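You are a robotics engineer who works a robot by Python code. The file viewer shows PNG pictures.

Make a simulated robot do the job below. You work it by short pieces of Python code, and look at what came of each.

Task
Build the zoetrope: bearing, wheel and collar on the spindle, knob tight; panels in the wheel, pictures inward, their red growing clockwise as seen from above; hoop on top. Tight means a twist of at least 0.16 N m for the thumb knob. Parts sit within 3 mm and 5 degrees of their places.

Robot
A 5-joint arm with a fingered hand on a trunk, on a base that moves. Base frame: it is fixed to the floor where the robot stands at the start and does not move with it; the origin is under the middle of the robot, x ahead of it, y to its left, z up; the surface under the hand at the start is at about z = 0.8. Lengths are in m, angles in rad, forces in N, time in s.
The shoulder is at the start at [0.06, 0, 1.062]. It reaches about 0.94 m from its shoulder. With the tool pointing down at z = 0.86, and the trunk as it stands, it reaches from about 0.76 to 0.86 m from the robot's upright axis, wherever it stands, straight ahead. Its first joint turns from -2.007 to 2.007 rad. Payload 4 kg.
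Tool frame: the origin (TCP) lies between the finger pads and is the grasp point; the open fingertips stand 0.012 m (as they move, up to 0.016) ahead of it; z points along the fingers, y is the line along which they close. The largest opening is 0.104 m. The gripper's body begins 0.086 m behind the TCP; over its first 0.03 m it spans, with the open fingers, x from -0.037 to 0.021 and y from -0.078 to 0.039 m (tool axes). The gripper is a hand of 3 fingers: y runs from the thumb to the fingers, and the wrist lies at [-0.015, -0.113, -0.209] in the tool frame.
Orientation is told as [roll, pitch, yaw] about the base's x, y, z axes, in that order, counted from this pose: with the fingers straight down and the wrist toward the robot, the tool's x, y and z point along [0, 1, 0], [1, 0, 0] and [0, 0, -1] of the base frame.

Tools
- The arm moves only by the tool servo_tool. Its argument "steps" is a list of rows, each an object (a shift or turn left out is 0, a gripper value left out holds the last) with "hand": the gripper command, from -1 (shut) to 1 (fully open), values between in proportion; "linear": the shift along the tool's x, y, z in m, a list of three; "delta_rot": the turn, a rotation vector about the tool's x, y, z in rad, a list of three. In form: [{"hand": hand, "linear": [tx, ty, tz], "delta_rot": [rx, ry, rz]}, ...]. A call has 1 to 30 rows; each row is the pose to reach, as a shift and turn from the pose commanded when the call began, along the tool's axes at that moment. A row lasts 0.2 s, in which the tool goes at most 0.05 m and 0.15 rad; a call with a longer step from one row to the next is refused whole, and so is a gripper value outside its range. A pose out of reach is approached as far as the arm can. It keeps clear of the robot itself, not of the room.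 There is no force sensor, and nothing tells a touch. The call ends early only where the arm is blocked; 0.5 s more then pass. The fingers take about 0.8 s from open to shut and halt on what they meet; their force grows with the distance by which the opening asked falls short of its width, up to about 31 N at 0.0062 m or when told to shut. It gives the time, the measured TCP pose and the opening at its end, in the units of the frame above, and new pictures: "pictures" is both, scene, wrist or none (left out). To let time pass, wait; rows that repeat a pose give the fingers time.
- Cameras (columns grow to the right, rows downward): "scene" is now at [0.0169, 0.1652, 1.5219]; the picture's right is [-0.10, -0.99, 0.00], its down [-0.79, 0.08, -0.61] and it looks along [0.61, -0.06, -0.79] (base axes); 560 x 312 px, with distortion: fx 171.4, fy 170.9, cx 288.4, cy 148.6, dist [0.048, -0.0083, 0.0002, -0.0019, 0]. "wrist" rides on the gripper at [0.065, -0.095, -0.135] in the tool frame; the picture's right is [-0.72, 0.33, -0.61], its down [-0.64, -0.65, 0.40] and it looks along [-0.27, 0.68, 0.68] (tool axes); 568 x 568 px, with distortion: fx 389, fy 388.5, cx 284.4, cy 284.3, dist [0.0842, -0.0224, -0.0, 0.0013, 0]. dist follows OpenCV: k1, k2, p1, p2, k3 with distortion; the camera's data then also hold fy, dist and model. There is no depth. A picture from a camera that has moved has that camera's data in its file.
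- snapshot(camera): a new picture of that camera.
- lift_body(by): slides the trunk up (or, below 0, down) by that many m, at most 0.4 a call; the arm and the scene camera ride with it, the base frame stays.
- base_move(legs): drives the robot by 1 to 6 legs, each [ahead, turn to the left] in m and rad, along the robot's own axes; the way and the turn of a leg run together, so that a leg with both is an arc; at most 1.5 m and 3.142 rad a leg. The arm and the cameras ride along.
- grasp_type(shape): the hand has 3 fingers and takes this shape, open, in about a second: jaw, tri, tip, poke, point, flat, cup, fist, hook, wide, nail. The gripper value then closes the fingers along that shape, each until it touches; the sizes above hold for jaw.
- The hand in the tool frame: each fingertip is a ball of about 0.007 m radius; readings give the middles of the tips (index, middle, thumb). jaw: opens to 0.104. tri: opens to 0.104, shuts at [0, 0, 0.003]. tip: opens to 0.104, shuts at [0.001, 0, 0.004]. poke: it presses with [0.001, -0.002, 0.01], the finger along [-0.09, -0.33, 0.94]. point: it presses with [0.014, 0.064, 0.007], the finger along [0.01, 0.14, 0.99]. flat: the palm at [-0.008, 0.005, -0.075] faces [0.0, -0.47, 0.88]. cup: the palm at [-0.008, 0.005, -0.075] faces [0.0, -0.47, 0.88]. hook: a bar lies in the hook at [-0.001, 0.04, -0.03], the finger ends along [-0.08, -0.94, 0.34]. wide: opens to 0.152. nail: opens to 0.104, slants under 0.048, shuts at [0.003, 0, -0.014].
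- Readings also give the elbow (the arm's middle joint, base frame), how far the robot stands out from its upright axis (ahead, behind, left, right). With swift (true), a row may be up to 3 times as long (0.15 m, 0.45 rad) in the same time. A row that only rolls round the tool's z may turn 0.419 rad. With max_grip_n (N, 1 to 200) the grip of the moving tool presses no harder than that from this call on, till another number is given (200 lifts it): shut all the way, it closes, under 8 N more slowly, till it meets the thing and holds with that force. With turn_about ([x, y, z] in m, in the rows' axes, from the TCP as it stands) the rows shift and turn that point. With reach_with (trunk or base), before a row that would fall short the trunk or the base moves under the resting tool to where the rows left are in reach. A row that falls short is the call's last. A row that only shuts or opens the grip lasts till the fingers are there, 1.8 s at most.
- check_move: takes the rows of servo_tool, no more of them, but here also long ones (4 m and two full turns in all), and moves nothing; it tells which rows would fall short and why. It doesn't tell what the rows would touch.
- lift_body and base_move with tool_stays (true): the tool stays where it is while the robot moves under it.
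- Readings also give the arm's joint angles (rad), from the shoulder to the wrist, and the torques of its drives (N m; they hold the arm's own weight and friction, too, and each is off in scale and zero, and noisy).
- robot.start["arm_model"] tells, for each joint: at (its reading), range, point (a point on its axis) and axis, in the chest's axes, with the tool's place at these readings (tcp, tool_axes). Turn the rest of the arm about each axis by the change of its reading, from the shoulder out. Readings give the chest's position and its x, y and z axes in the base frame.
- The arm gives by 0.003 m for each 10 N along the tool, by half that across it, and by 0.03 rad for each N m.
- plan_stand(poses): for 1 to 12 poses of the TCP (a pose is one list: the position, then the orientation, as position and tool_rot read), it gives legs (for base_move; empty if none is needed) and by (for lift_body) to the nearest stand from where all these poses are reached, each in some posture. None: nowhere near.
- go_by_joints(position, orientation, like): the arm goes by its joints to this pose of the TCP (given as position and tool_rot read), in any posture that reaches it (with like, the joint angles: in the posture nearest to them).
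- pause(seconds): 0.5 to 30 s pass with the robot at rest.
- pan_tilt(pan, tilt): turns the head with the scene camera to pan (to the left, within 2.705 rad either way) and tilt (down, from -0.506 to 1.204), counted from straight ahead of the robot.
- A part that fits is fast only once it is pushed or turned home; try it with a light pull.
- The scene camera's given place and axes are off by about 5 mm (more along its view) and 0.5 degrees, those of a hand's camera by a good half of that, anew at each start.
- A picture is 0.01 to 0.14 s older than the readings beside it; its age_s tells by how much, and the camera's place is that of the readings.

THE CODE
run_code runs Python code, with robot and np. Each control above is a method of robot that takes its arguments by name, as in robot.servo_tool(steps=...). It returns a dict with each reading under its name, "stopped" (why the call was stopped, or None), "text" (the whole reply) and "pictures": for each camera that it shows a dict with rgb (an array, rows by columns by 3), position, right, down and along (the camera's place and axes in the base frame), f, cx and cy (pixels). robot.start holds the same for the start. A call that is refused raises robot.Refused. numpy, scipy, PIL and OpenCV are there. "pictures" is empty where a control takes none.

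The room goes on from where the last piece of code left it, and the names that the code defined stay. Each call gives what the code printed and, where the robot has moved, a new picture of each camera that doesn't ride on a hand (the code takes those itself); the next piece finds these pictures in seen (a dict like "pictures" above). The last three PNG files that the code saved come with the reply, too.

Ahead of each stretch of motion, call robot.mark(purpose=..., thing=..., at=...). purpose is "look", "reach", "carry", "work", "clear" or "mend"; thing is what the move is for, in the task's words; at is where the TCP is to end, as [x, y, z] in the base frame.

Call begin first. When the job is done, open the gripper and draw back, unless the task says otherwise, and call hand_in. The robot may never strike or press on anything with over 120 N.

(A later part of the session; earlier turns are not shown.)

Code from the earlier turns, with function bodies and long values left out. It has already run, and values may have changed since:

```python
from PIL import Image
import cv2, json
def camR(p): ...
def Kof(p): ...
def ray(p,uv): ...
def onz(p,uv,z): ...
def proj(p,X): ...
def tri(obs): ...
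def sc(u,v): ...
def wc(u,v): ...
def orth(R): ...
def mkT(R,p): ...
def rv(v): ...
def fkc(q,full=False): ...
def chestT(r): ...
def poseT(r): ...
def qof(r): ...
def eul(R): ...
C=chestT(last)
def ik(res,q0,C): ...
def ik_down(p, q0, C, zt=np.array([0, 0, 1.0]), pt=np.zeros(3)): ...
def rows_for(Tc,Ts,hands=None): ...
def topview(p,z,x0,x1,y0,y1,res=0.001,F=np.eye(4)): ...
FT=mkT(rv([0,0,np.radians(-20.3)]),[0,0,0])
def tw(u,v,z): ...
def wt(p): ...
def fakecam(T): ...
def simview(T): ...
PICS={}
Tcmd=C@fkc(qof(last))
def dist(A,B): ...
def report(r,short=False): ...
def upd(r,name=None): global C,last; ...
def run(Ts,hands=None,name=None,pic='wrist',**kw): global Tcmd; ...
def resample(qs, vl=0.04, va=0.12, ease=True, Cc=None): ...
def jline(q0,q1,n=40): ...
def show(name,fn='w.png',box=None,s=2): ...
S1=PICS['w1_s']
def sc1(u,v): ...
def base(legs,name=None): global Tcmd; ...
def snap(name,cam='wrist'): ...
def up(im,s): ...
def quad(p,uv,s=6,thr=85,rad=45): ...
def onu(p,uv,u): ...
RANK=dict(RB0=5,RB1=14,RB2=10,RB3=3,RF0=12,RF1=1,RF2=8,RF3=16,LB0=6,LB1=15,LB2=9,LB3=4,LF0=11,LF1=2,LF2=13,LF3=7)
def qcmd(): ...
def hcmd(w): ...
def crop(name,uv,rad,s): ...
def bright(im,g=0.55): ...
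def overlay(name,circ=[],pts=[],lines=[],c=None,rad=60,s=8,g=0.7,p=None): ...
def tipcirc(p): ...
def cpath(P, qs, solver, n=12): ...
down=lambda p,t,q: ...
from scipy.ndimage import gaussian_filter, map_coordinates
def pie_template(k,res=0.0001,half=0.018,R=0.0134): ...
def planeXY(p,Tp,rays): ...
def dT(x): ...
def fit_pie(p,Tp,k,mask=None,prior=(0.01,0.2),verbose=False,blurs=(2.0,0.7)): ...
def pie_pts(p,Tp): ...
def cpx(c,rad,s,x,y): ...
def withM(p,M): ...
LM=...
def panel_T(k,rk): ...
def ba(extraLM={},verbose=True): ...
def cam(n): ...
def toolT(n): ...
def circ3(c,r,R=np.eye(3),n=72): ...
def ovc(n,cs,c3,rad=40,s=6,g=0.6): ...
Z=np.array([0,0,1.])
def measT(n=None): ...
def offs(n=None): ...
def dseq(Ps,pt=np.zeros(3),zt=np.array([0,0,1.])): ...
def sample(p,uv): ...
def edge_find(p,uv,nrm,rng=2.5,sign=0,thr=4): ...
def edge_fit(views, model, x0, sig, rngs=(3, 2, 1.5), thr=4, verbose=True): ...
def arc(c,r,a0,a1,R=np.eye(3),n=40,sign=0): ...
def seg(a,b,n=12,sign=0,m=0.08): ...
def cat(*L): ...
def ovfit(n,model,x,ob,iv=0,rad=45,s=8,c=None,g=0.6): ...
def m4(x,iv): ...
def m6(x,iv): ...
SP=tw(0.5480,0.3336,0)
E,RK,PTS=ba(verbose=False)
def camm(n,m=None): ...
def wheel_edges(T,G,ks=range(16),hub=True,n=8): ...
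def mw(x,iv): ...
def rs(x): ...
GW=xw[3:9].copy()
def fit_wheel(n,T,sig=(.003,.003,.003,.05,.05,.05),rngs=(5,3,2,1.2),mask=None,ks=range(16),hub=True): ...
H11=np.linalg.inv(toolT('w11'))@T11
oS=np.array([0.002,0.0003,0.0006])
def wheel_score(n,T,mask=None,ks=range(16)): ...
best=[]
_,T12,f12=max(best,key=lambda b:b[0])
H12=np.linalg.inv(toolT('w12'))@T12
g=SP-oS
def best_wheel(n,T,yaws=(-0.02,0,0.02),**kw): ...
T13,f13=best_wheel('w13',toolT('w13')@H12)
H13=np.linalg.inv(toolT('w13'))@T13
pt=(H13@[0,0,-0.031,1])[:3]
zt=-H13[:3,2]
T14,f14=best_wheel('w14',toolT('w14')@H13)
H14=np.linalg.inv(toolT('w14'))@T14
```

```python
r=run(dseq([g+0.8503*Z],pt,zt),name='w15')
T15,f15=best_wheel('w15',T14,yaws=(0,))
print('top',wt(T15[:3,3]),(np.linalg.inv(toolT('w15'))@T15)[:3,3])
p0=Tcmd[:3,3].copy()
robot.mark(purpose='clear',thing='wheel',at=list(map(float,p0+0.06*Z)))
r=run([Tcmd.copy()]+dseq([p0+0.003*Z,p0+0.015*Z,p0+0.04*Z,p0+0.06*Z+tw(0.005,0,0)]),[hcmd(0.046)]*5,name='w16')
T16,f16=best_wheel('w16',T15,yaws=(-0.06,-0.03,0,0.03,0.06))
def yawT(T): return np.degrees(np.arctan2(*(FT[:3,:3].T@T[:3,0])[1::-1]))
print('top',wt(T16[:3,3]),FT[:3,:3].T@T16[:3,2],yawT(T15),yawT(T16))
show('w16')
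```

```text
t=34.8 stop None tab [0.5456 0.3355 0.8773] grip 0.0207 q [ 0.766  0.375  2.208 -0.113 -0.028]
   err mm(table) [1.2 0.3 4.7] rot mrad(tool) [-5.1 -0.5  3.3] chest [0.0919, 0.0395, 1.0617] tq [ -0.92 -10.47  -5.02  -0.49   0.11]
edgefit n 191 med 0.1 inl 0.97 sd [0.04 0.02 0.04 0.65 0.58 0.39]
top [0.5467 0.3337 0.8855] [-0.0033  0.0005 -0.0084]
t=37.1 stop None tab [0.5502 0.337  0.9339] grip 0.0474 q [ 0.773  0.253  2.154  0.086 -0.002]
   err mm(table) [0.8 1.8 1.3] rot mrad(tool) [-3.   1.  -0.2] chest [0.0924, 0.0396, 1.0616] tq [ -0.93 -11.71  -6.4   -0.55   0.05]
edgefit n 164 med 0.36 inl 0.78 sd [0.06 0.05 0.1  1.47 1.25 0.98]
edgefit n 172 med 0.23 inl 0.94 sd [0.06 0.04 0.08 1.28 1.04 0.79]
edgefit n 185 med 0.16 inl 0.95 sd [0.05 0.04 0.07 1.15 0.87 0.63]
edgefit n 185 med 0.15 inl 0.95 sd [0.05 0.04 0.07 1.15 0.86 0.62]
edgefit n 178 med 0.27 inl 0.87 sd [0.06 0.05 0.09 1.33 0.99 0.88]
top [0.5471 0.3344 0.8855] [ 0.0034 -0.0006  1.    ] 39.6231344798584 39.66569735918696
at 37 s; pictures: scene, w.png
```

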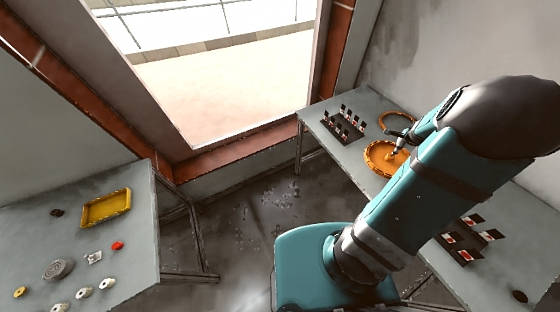

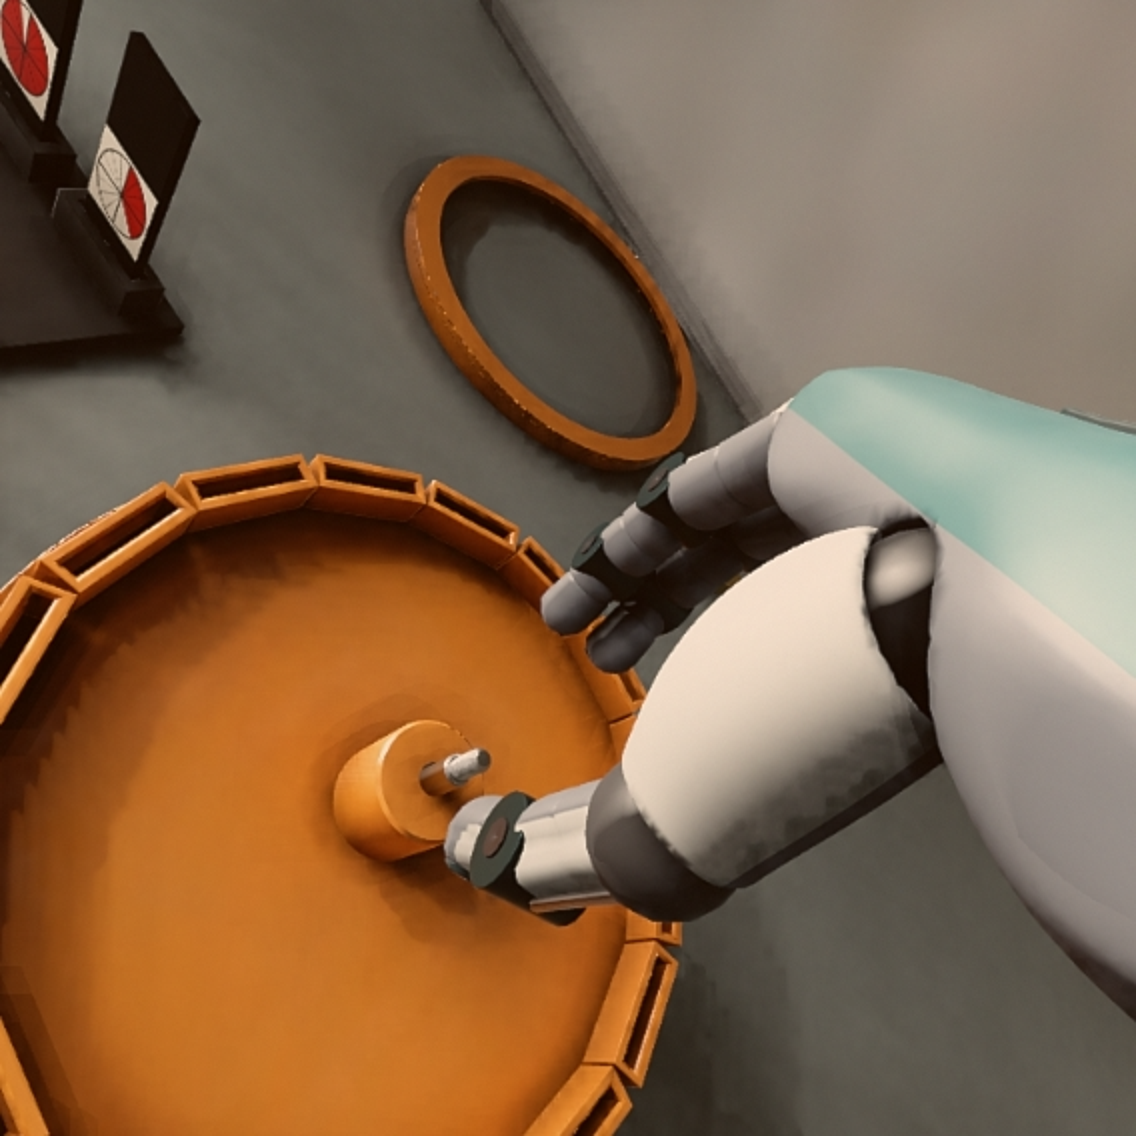

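```python
co=PTS['coll']
robot.mark(purpose='reach',thing='collar',at=list(map(float,co)))
pt=np.array([-0.003,0.0,0])
qs=cpath([Tcmd[:3,3]+Tcmd[:3,:3]@pt,tw(0.66,0.328,0.935),tw(0.79,0.319,0.885),np.r_[co[:2],0.842]-oS],qcmd(),lambda p,t,q:ik_down(p,q,C,Z,pt))
Ts,Q=resample(qs)
r=run(Ts,[hcmd(0.040)]*len(Ts),name='w17')
p=cam('w17');print(proj(p,co))
Image.fromarray(ovc('w17',[(co,0.011),(co,0.0053),(co-0.012*Z,0.011)],co,50,8)).save('a.png');show('w17')
```

```text
t=39.6 stop None tab [0.8321 0.3202 0.843 ] grip 0.0394 q [0.939 1.086 0.976 0.433 0.002]
   err mm(table) [1.3 2.2 1.6] rot mrad(tool) [-2.   1.   0.2] chest [0.0924, 0.0395, 1.0616] tq [ -0.29 -23.09  -7.52  -0.6    0.07]
[241.6512 382.0361]
at 40 s; pictures: scene, a.png, w.png
```

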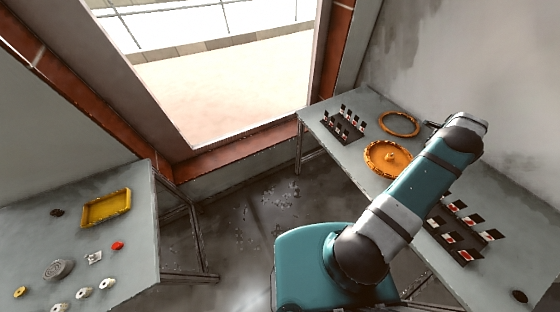

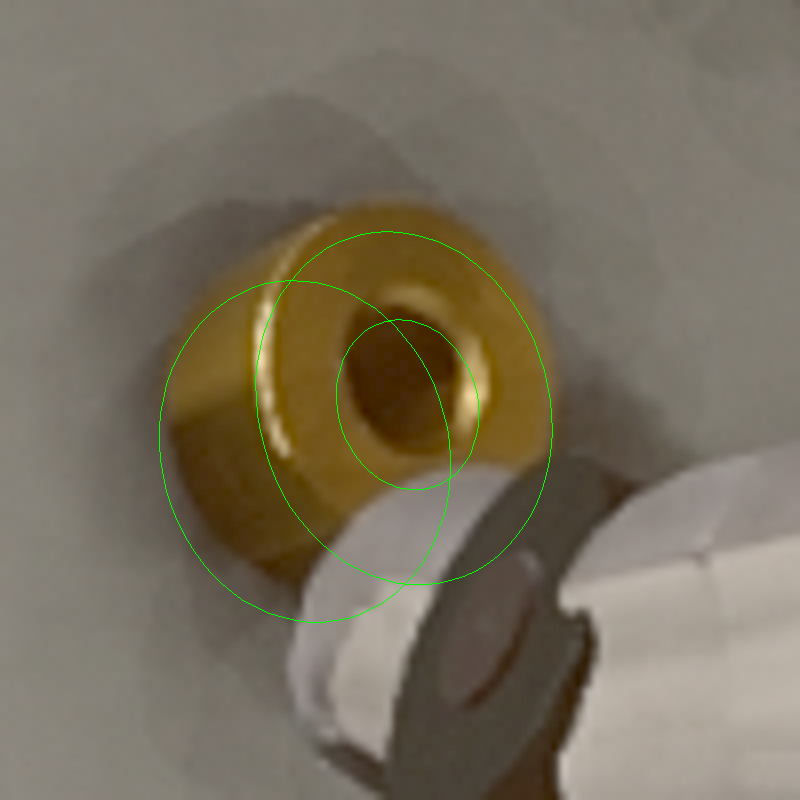

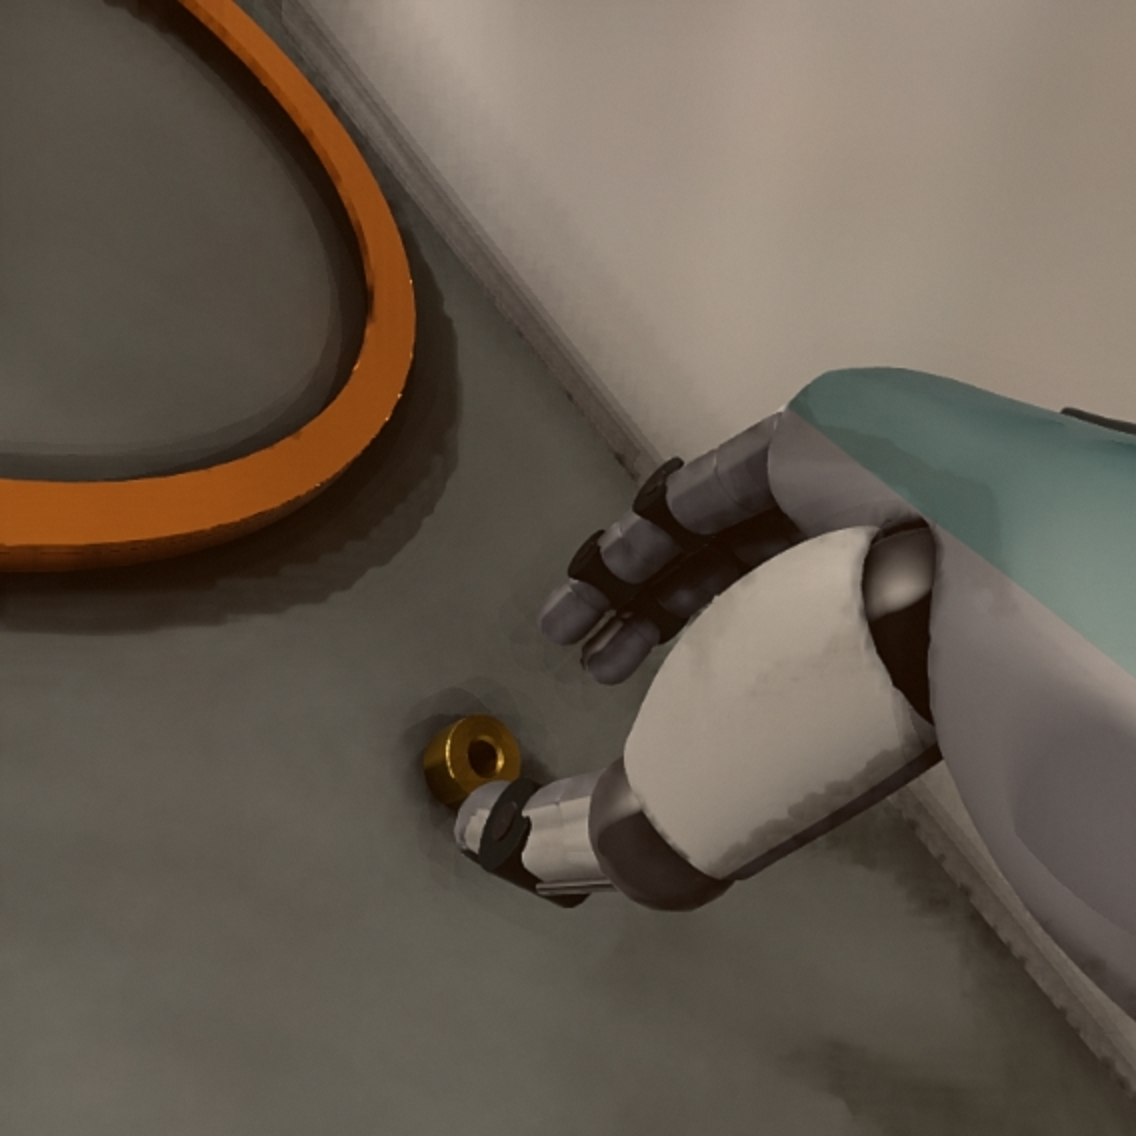

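```python
uvh=cpx(proj(p,co),50,8,417,371)
c17=onz(p,uvh,0.8095);print(wt(c17))
mc=lambda x,iv: cat(arc(np.r_[x[:2],0.8095],x[2],-110,120,n=50),arc(np.r_[x[:2],0.8095],x[3],0,360,n=40))
xc,obc=edge_fit([p],mc,np.r_[c17[:2],0.011,0.0053],[.002]*4,rngs=(1.5,1));print(xc)
X,e=tri([(p,proj(p,np.r_[xc[:2],0.8095]))]+[(cam(n),uv) for n,uv in LM['coll']]);print(wt(X),e)
o=toolT('w17')[:3,3]-Tcmd[:3,3];print(o)
g=np.r_[xc[:2],0.8115]-np.r_[o[:2],0.0012]
Ts=dseq([g+Z*h for h in (0.016,0.005,0)],pt)
r=run(Ts+[Ts[-1]],[hcmd(0.038)]*3+[-1],name='w18',max_grip_n=9)
print(r['fingertips'])
robot.mark(purpose='carry',thing='collar',at=list(map(float,tw(0.548,0.333,0.897))))
p0=Tcmd[:3,3].copy()
Ts,Q=resample(cpath([p0,p0+0.03*Z,tw(0.76,0.32,0.91),tw(0.63,0.322,0.94),tw(0.553,0.324,0.936)],qcmd(),down))
r=run(dseq([p0+0.006*Z])+Ts,name='w19')
print(r['fingertips'])
Image.fromarray(np.hstack([bright(crop('w18',(265,365),60,7),.7),bright(crop('w19',(250,365),60,7),.7)])).save('a.png')
```

```text
[0.8363 0.3166 0.8095]
edgefit n 84 med 0.11 inl 1.0 sd [0.05 0.04 0.04 0.04]
[0.8942 0.007  0.0109 0.0054]
[0.835  0.3165 0.8093] [array([-1.3433,  2.0933]), array([-0.0051, -0.5907]), array([ 2.2056, -0.8539])]
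[0.0037 0.0021 0.0029]
t=42.0 stop None tab [0.8346 0.3181 0.8127] grip 0.0127 q [0.941 1.14  0.962 0.391 0.   ]
   err mm(table) [1.7 1.6 2.4] rot mrad(tool) [-4.   0.  -1.1] chest [0.0924, 0.0395, 1.0616] tq [ -0.47 -22.66  -6.84  -0.59   0.08]
[[0.0063, 0.013, 0.0042], [-0.011, 0.0129, 0.0033], [0.0002, -0.0168, 0.0027]]
t=44.7 stop None tab [0.5536 0.3244 0.9369] grip 0.014 q [0.798 0.244 2.159 0.084 0.002]
   err mm(table) [0.6 0.4 0.9] rot mrad(tool) [-9.  -0.   3.3] chest [0.0924, 0.0395, 1.0616] tq [ -0.94 -11.3   -6.58  -0.6    0.15]
[[0.0061, 0.0121, 0.0044], [-0.0115, 0.0117, 0.0035], [0.0002, -0.0168, 0.0027]]
at 45 s; pictures: scene, a.png
```

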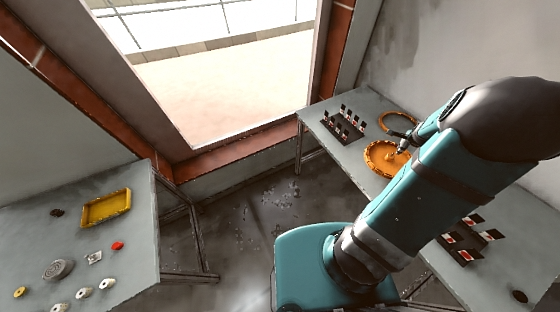

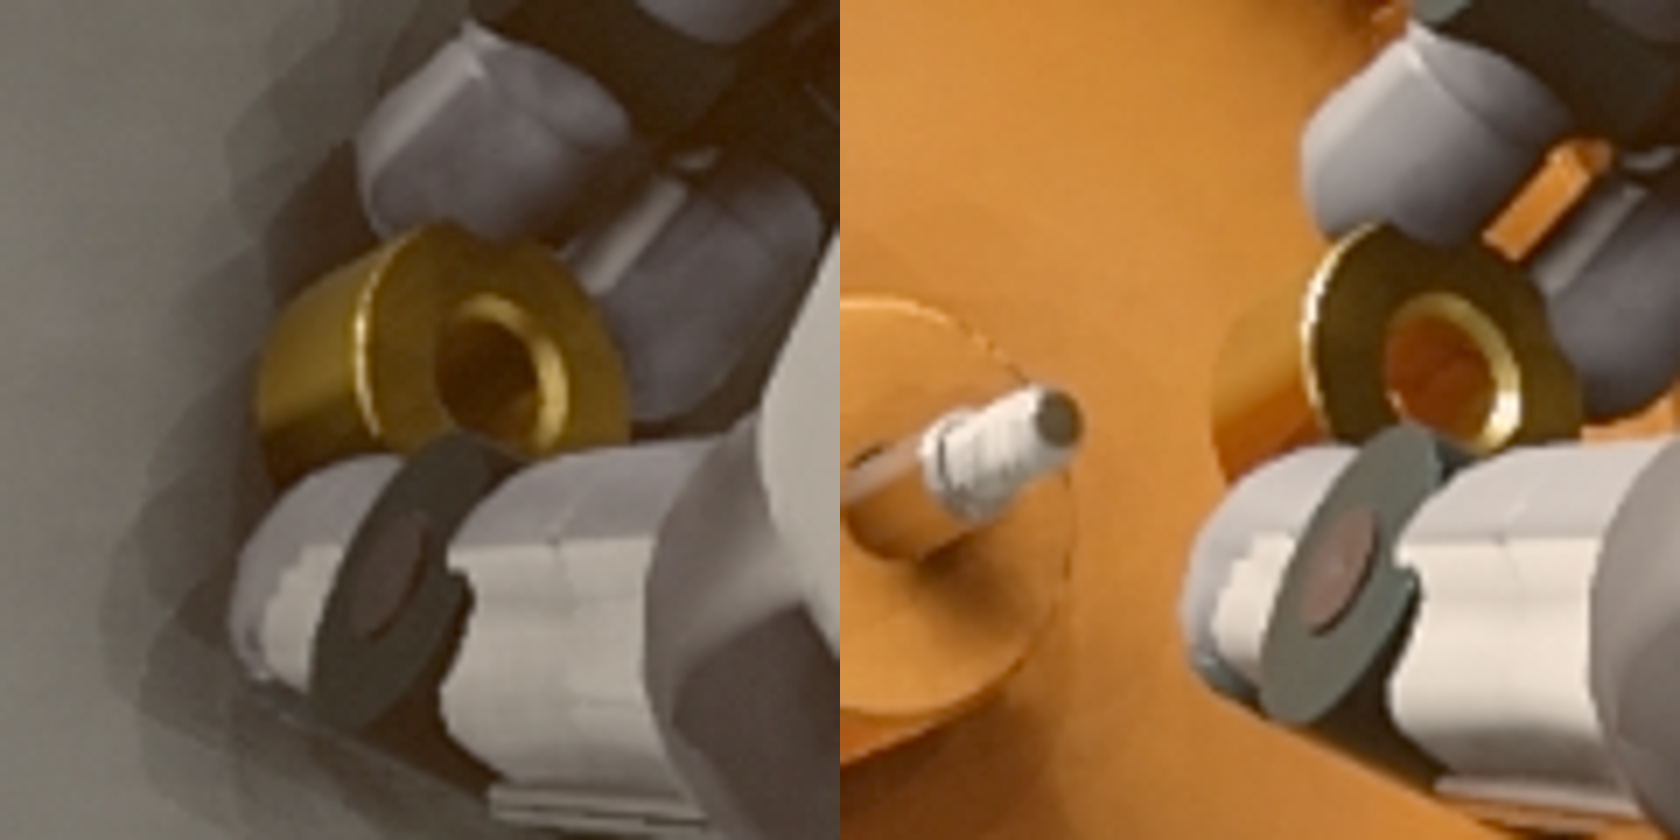

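```python
T19=toolT('w19');p=cam('w19')
c0=(np.linalg.inv(toolT('w18'))@np.r_[onz(cam('w18'),cpx((265,365),60,7,503,372),0.8093),1])[:3];print(c0)
def m19(x,iv):
    T=T19@dT(np.r_[x[:5],0]); R=T[:3,:3];c=T[:3,3]
    return cat(arc(c,xc[2],-30,40,R,n=24),arc(c,xc[2],100,130,R,n=10),arc(c,xc[2],160,190,R,n=10),arc(c,xc[3],-30,220,R,n=40))
x19,ob19=edge_fit([p],m19,np.r_[c0,0,0],[.002,.002,.0007,.04,.04],rngs=(2,1.5,1));print(x19)
Tw19,f19=best_wheel('w19',T16,yaws=(-0.015,0,0.015));print(wt(Tw19[:3,3]),yawT(Tw19))
tipuv=cpx((250,365),60,7,1058-840,419)
X=[onz(p,tipuv,z) for z in (0.906,0.907,0.908,0.909)];print([wt(a) for a in X])
Image.fromarray(ovfit('w19',m19,x19,ob19,rad=35,s=12)).save('a.png')
```

```text
[-0.0033  0.0027  0.0045]
edgefit n 74 med 0.11 inl 0.99 sd [ 0.32  0.54  0.69 16.9  13.71]
[-0.0033  0.0025  0.004   0.0214 -0.0508]
edgefit n 190 med 0.15 inl 0.91 sd [0.05 0.05 0.07 1.1  0.82 0.7 ]
edgefit n 190 med 0.16 inl 0.91 sd [0.05 0.05 0.07 1.1  0.82 0.7 ]
edgefit n 179 med 0.23 inl 0.86 sd [0.06 0.05 0.08 1.22 0.94 1.04]
[0.5477 0.3338 0.8854] 39.73857954567164
[array([0.5496, 0.3333, 0.906 ]), array([0.549 , 0.3334, 0.907 ]), array([0.5483, 0.3335, 0.908 ]), array([0.5476, 0.3336, 0.909 ])]
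at 45 s; pictures: a.png
```

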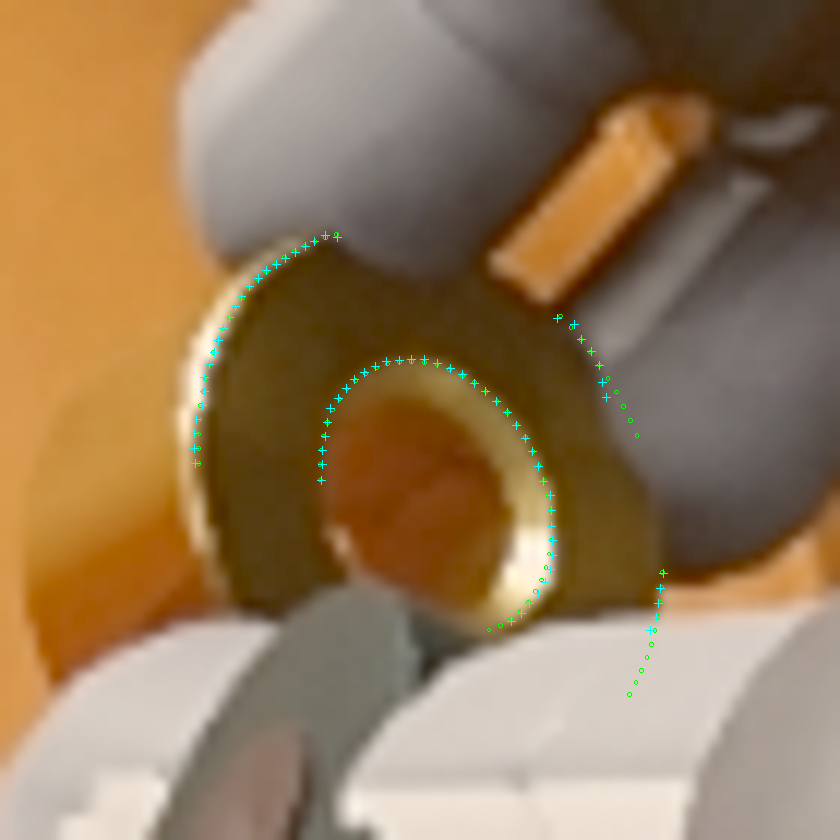

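```python
def m19(x,iv):
    T=T19@dT(np.r_[x[:5],0]); R=T[:3,:3];c=T[:3,3]
    return cat(arc(c,xc[2],-30,40,R,n=24),arc(c,xc[2],103,122,R,n=8),arc(c,xc[2],165,185,R,n=8),arc(c,xc[3],-30,220,R,n=40),arc(c+0.0117*R[:,2],0.011,-40,20,R,n=14))
for z0,sz in ((0.002,0.0005),(0.002,0.004)):
    x19,ob19=edge_fit([p],m19,np.r_[-0.0023,0.0011,z0,0,0],[.002,.002,sz,.03,.03],rngs=(2,1.5,1));print(x19)
Image.fromarray(np.hstack([ovfit('w19',m19,x19,ob19,rad=35,s=12),overlay('w19',tipcirc(withM(p,p['M']@E)|{'T':T19}),c=(275,355),rad=35,s=12)])).save('a.png')
```

```text
edgefit n 87 med 0.14 inl 0.95 sd [ 0.18  0.3   0.41 14.38  7.11]
[-0.0023  0.0007  0.0016  0.0206 -0.0259]
edgefit n 88 med 0.13 inl 0.94 sd [ 0.21  0.35  0.48 14.77  7.13]
[-0.0021  0.0004  0.0012  0.0229 -0.024 ]
at 45 s; pictures: a.png
```

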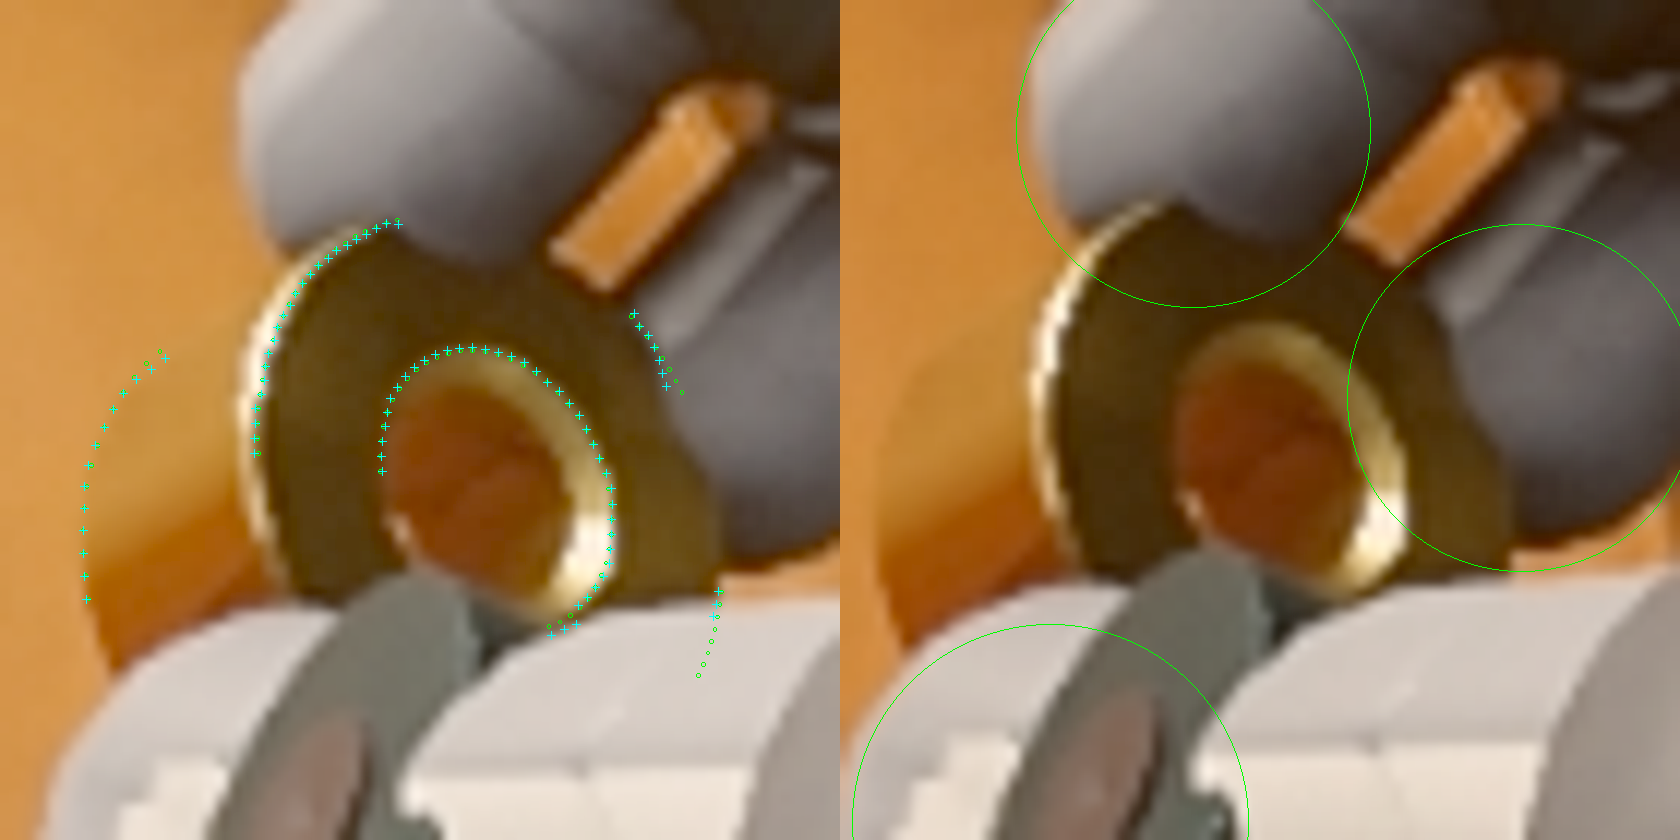

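```python
pt=np.array([-0.0024,0.0003,0.0134])
o=(T19[:3,3]+T19[:3,:3]@pt)-(Tcmd[:3,3]+Tcmd[:3,:3]@pt);print(o,'spindle-o',wt(Tw19[:3,3]-o),wt(SP-oS))
g=np.r_[(0.7*(Tw19[:3,3]-o)+0.3*(SP-oS))[:2],(Tw19[2,3]-o[2])]   # commanded place of the hub top
r=run(dseq([g+h*Z for h in (0.031,0.025,0.019,0.014)],pt),name='w20')
Image.fromarray(bright(crop('w20',(265,365),60,7),.7)).save('a.png')
Tw20,f20=best_wheel('w20',Tw19,yaws=(-0.015,0,0.015));T=toolT('w20');print('collar bottom in wheel frame',(np.linalg.inv(Tw20)@T@np.r_[pt,1])[:3])
```

```text
[ 0.0025 -0.0001  0.0009] spindle-o [0.5453 0.3331 0.8845] [ 0.5462  0.3326 -0.0006]
t=45.9 stop None tab [0.5472 0.337  0.9132] grip 0.0137 q [ 0.77   0.291  2.178  0.023 -0.002]
   err mm(table) [2.8 1.9 1.3] rot mrad(tool) [-3.   1.   0.5] chest [0.0924, 0.0396, 1.0616] tq [ -0.78 -12.8   -5.85  -0.57   0.07]
edgefit n 179 med 0.08 inl 0.97 sd [0.05 0.03 0.06 1.08 0.82 0.59]
edgefit n 179 med 0.08 inl 0.97 sd [0.05 0.03 0.06 1.08 0.82 0.59]
edgefit n 179 med 0.08 inl 0.97 sd [0.05 0.03 0.06 1.09 0.82 0.59]
collar bottom in wheel frame [0.001  0.0002 0.0144]
at 46 s; pictures: scene, a.png
```

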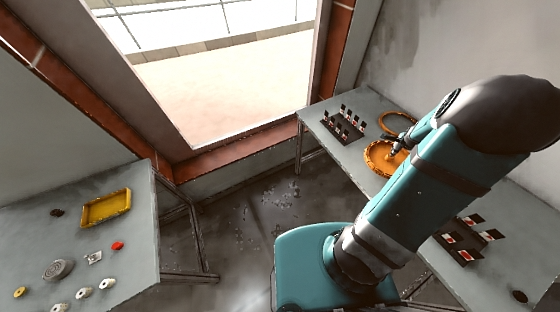

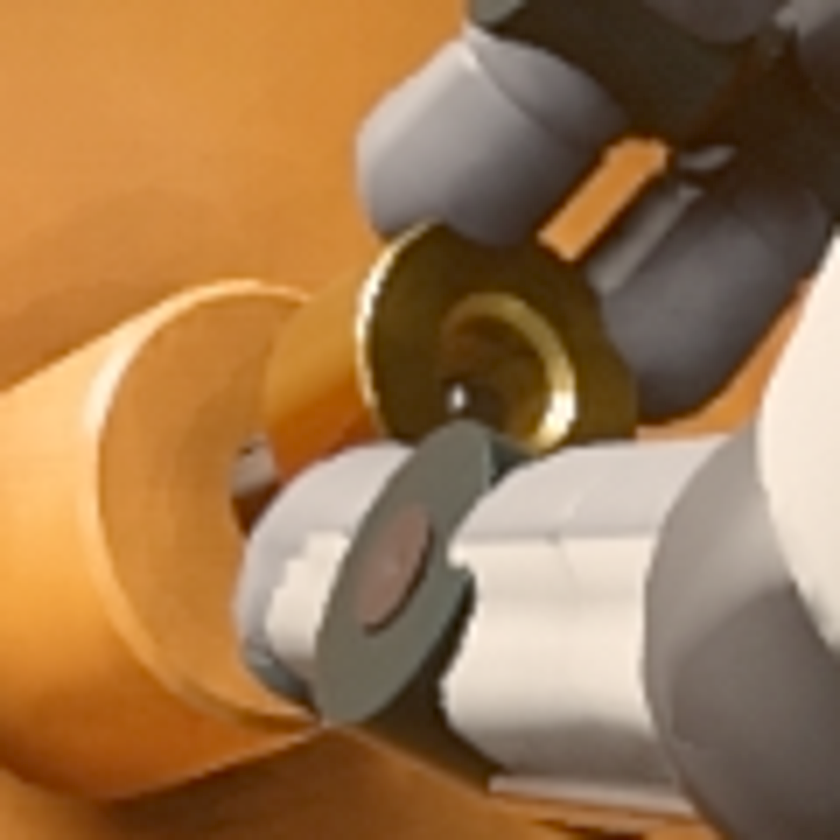

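```python
g=g-0.6*Tw20[:3,:3]@np.array([0.001,0.0002,0])
Ts=dseq([g+h*Z for h in (0.009,0.004,0.0005,-0.0005)],pt)
r=run(Ts,name='w21')
Tw21,f21=best_wheel('w21',Tw20,yaws=(0,));print('collar bottom in wheel frame',(np.linalg.inv(Tw21)@toolT('w21')@np.r_[pt,1])[:3])
p0=Tcmd[:3,3].copy()
robot.mark(purpose='clear',thing='collar',at=list(map(float,p0+0.04*Z)))
r=run([Tcmd.copy()]+dseq([p0+0.004*Z,p0+0.02*Z,p0+0.04*Z]),[hcmd(0.04)]*4,name='w22')
kn=tw(0.541,-0.202,0.815)
robot.mark(purpose='reach',thing='knob',at=list(map(float,kn)))
qs=cpath([Tcmd[:3,3],tw(0.55,0.2,0.95),tw(0.545,-0.05,0.945),tw(0.535,-0.165,0.915),tw(0.53,-0.198,0.872)],qcmd(),down)
Ts,Q=resample(qs);print(Q[-1])
r=run(Ts,[hcmd(0.07)]*len(Ts),name='w23')
show('w23');Image.fromarray(bright(crop('w22',(245,385),60,7),.7)).save('a.png')
```

```text
t=46.9 stop None tab [0.5468 0.3357 0.9   ] grip 0.012 q [ 0.77   0.323  2.189 -0.016 -0.002]
   err mm(table) [2.8 1.1 2.6] rot mrad(tool) [-1.  -1.  -0.3] chest [0.0924, 0.0396, 1.0616] tq [ -0.84 -12.64  -5.6   -0.73   0.1 ]
edgefit n 185 med 0.08 inl 0.96 sd [0.04 0.03 0.05 0.86 0.73 0.5 ]
collar bottom in wheel frame [-0.0001 -0.0002  0.0002]
t=49.2 stop None tab [0.5454 0.3351 0.9391] grip 0.04 q [ 0.77   0.234  2.164  0.094 -0.002]
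   err mm(table) [1.4 0.6 1.7] rot mrad(tool) [-3.  -1.  -0.3] chest [0.0924, 0.0395, 1.0616] tq [ -0.24 -11.15  -6.69  -0.58   0.1 ]
[ 1.844   0.4752  2.0387 -0.0181  0.    ]
t=52.7 stop None tab [ 0.532  -0.1952  0.8736] grip 0.0693 q [ 1.84   0.476  2.037 -0.017  0.009]
   err mm(table) [2.  2.8 1.6] rot mrad(tool) [-2.   5.   4.7] chest [0.0924, 0.0395, 1.0616] tq [  0.01 -14.97  -5.56  -0.66   0.07]
at 53 s; pictures: scene, w.png, a.png
```

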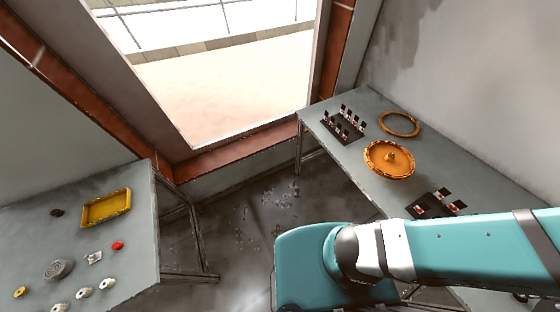

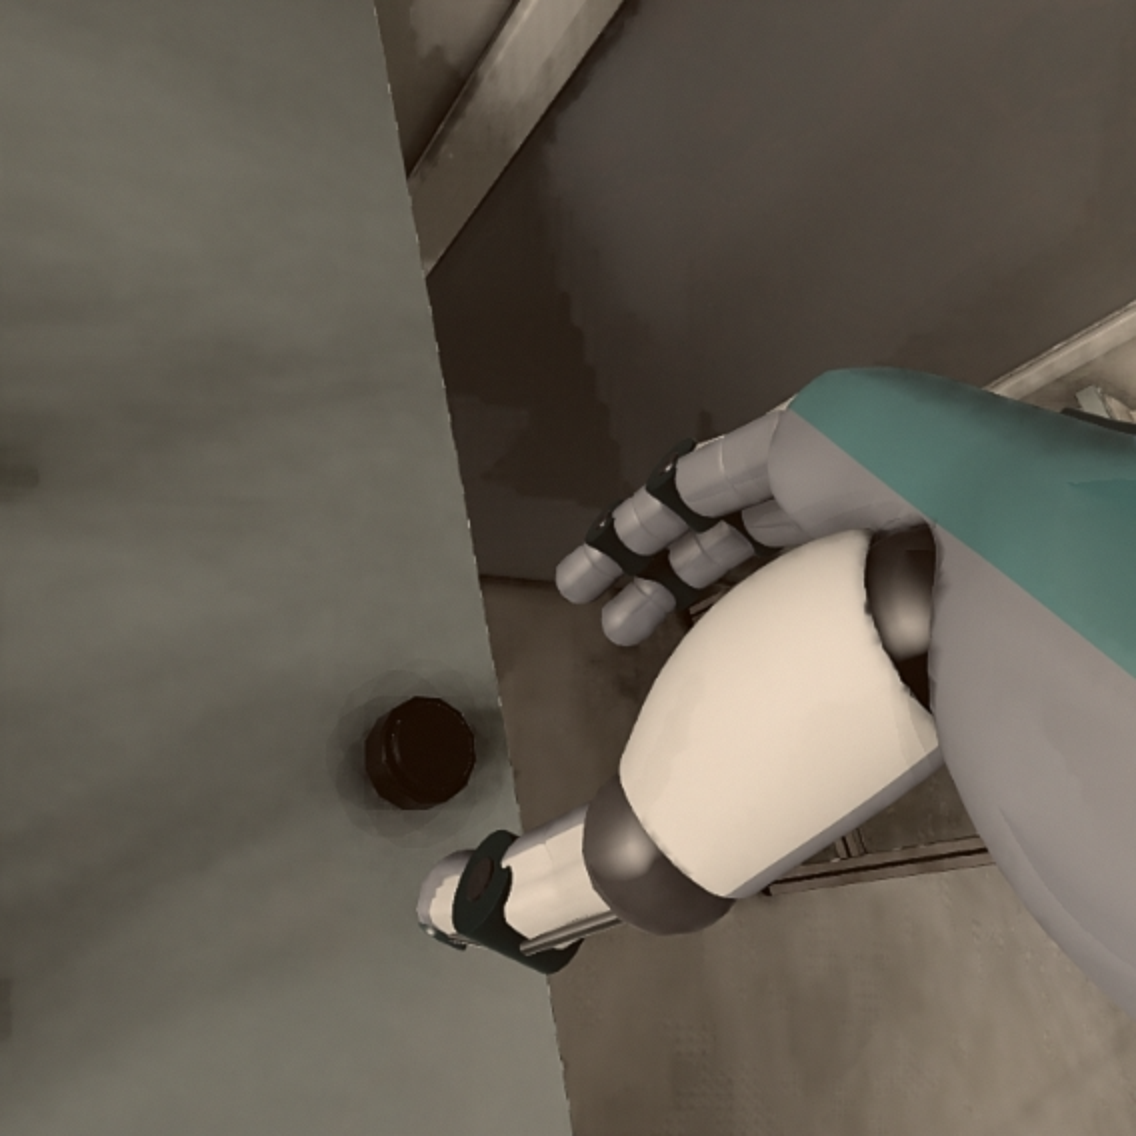

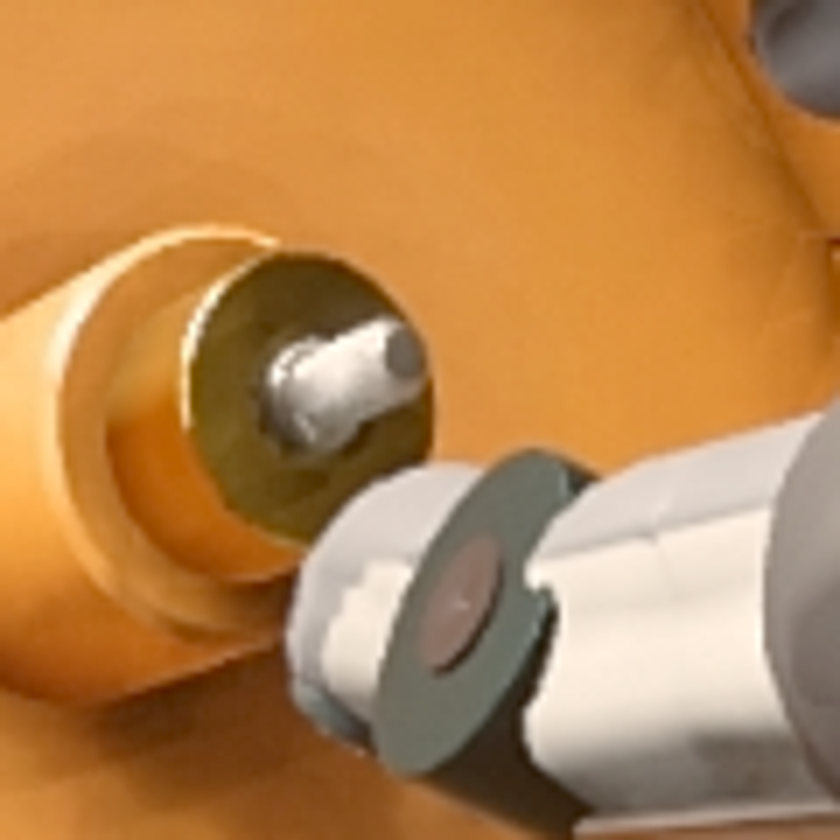

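```python
p=cam('w23')
im=crop('w23',(210,376),40,12); Image.fromarray(np.clip(255*(im/90.)**0.8,0,255).astype(np.uint8)).save('a.png')
X,e=tri([(p,cpx((210,376),40,12,540,450)),(S1,sc1(1150,510))]);print(wt(X),e)
for z in (0.81,0.815,0.82): print(wt(onz(p,cpx((210,376),40,12,540,450),z)))
print('table edge',[wt(onz(p,wc(*a),0.799)) for a in ((375,10),(480,580),(570,1120))])
t=topview(p,0.815,0.50,0.58,-0.235,-0.155,0.0001,FT); Image.fromarray(np.clip(255*(t/90.)**0.8,0,255).astype(np.uint8)).save('b.png')
```

```text
[ 0.54   -0.2007  0.8112] [array([ 0.7957, -0.2332]), array([-0.1071,  0.0185])]
[ 0.5402 -0.2009  0.81  ]
[ 0.5391 -0.1979  0.815 ]
[ 0.538 -0.195  0.82 ]
table edge [array([ 0.894 , -0.2306,  0.799 ]), array([ 0.6003, -0.2355,  0.799 ]), array([ 0.4409, -0.2369,  0.799 ])]
at 53 s; pictures: a.png, b.png
```

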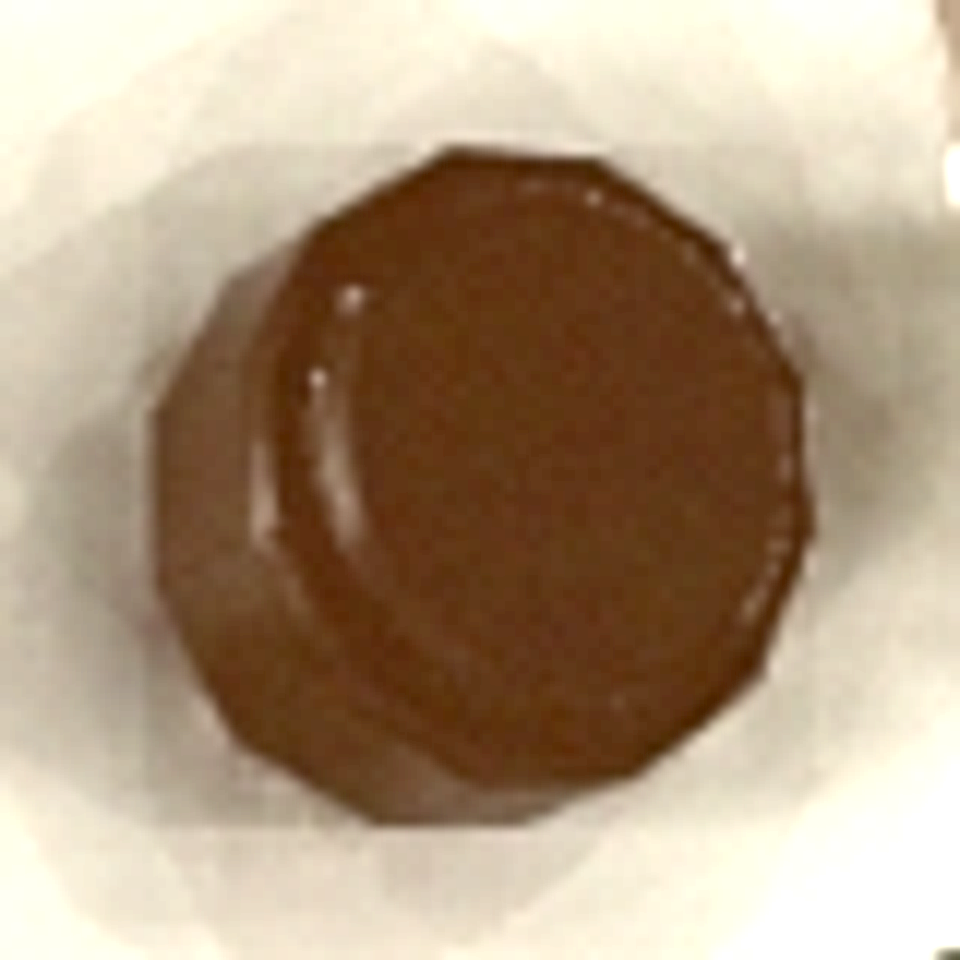

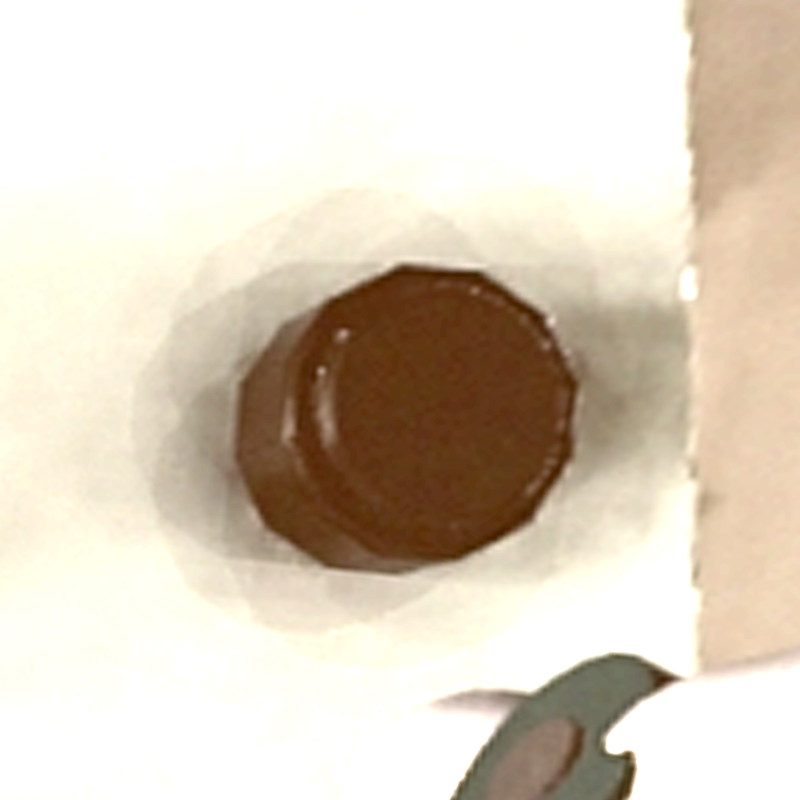

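```python
def knob_sil(p,T,R,H):
    # silhouette edges of a 12-gon prism; T origin = centre of the bottom face
    a=np.arange(12)*np.pi/6; V=np.array([[R*np.cos(t),R*np.sin(t),h] for h in (0,H) for t in a])@T[:3,:3].T+T[:3,3]
    uv=proj(p,V); idx=cv2.convexHull(uv.astype(np.float32),returnPoints=False).ravel()
    return [(idx[i],idx[(i+1)%len(idx)]) for i in range(len(idx))]
def knob_edges(T,R,H,ed):
    a=np.arange(12)*np.pi/6; V=np.array([[R*np.cos(t),R*np.sin(t),h] for h in (0,H) for t in a])@T[:3,:3].T+T[:3,3]
    return cat(*[seg(V[i],V[j],6,m=0.15) for i,j in ed])
k0=onz(p,cpx((210,376),40,12,535,468),0.811)
res_=[]
for ya in np.radians([0,7.5,15,22.5]):
    Tk=mkT(rv([0,0,ya]),[k0[0],k0[1],0.799]); ed=knob_sil(p,Tk,0.015,0.012)
    mk=lambda x,iv: knob_edges(Tk@dT([x[0],x[1],0,0,0,x[2]]),x[3],x[4],ed)
    xk,obk=edge_fit([p],mk,[0,0,0,0.015,0.012],[.002,.002,.15,.001,.002],rngs=(3,2,1.5,1.2));print(xk,wt((Tk@dT([xk[0],xk[1],0,0,0,0]))[:3,3]),np.degrees(ya+xk[2]))
    res_.append((Tk@dT([xk[0],xk[1],0,0,0,xk[2]]),xk,ovfit('w23',mk,xk,obk,rad=35,s=6)))
Image.fromarray(np.hstack([a[2] for a in res_])).save('a.png')
Image.fromarray(np.hstack([crop('w19',(216,369),14,30),crop('w14',(316,345),14,30)])).save('b.png')
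```

```text
edgefit n 84 med 0.08 inl 1.0 sd [ 0.04  0.1  13.94  0.06  0.25]
[ 0.0004 -0.0017 -0.1645  0.0156  0.0099] [ 0.5401 -0.2014  0.799 ] -9.423751466288504
edgefit n 84 med 0.15 inl 0.94 sd [ 0.05  0.11 15.32  0.08  0.3 ]
[ 0.     -0.0019  0.1626  0.0158  0.0096] [ 0.54   -0.2015  0.799 ] 16.81830804251346
edgefit n 84 med 0.07 inl 1.0 sd [ 0.04  0.09 14.24  0.06  0.24]
[-0.0001 -0.0017  0.0911  0.0155  0.0101] [ 0.5401 -0.2013  0.799 ] 20.22011205958428
edgefit n 84 med 0.08 inl 1.0 sd [ 0.05  0.09 13.83  0.06  0.25]
[-0.0003 -0.0017 -0.0333  0.0156  0.0099] [ 0.5401 -0.2014  0.799 ] 20.594843962036755
at 53 s; pictures: a.png, b.png
```

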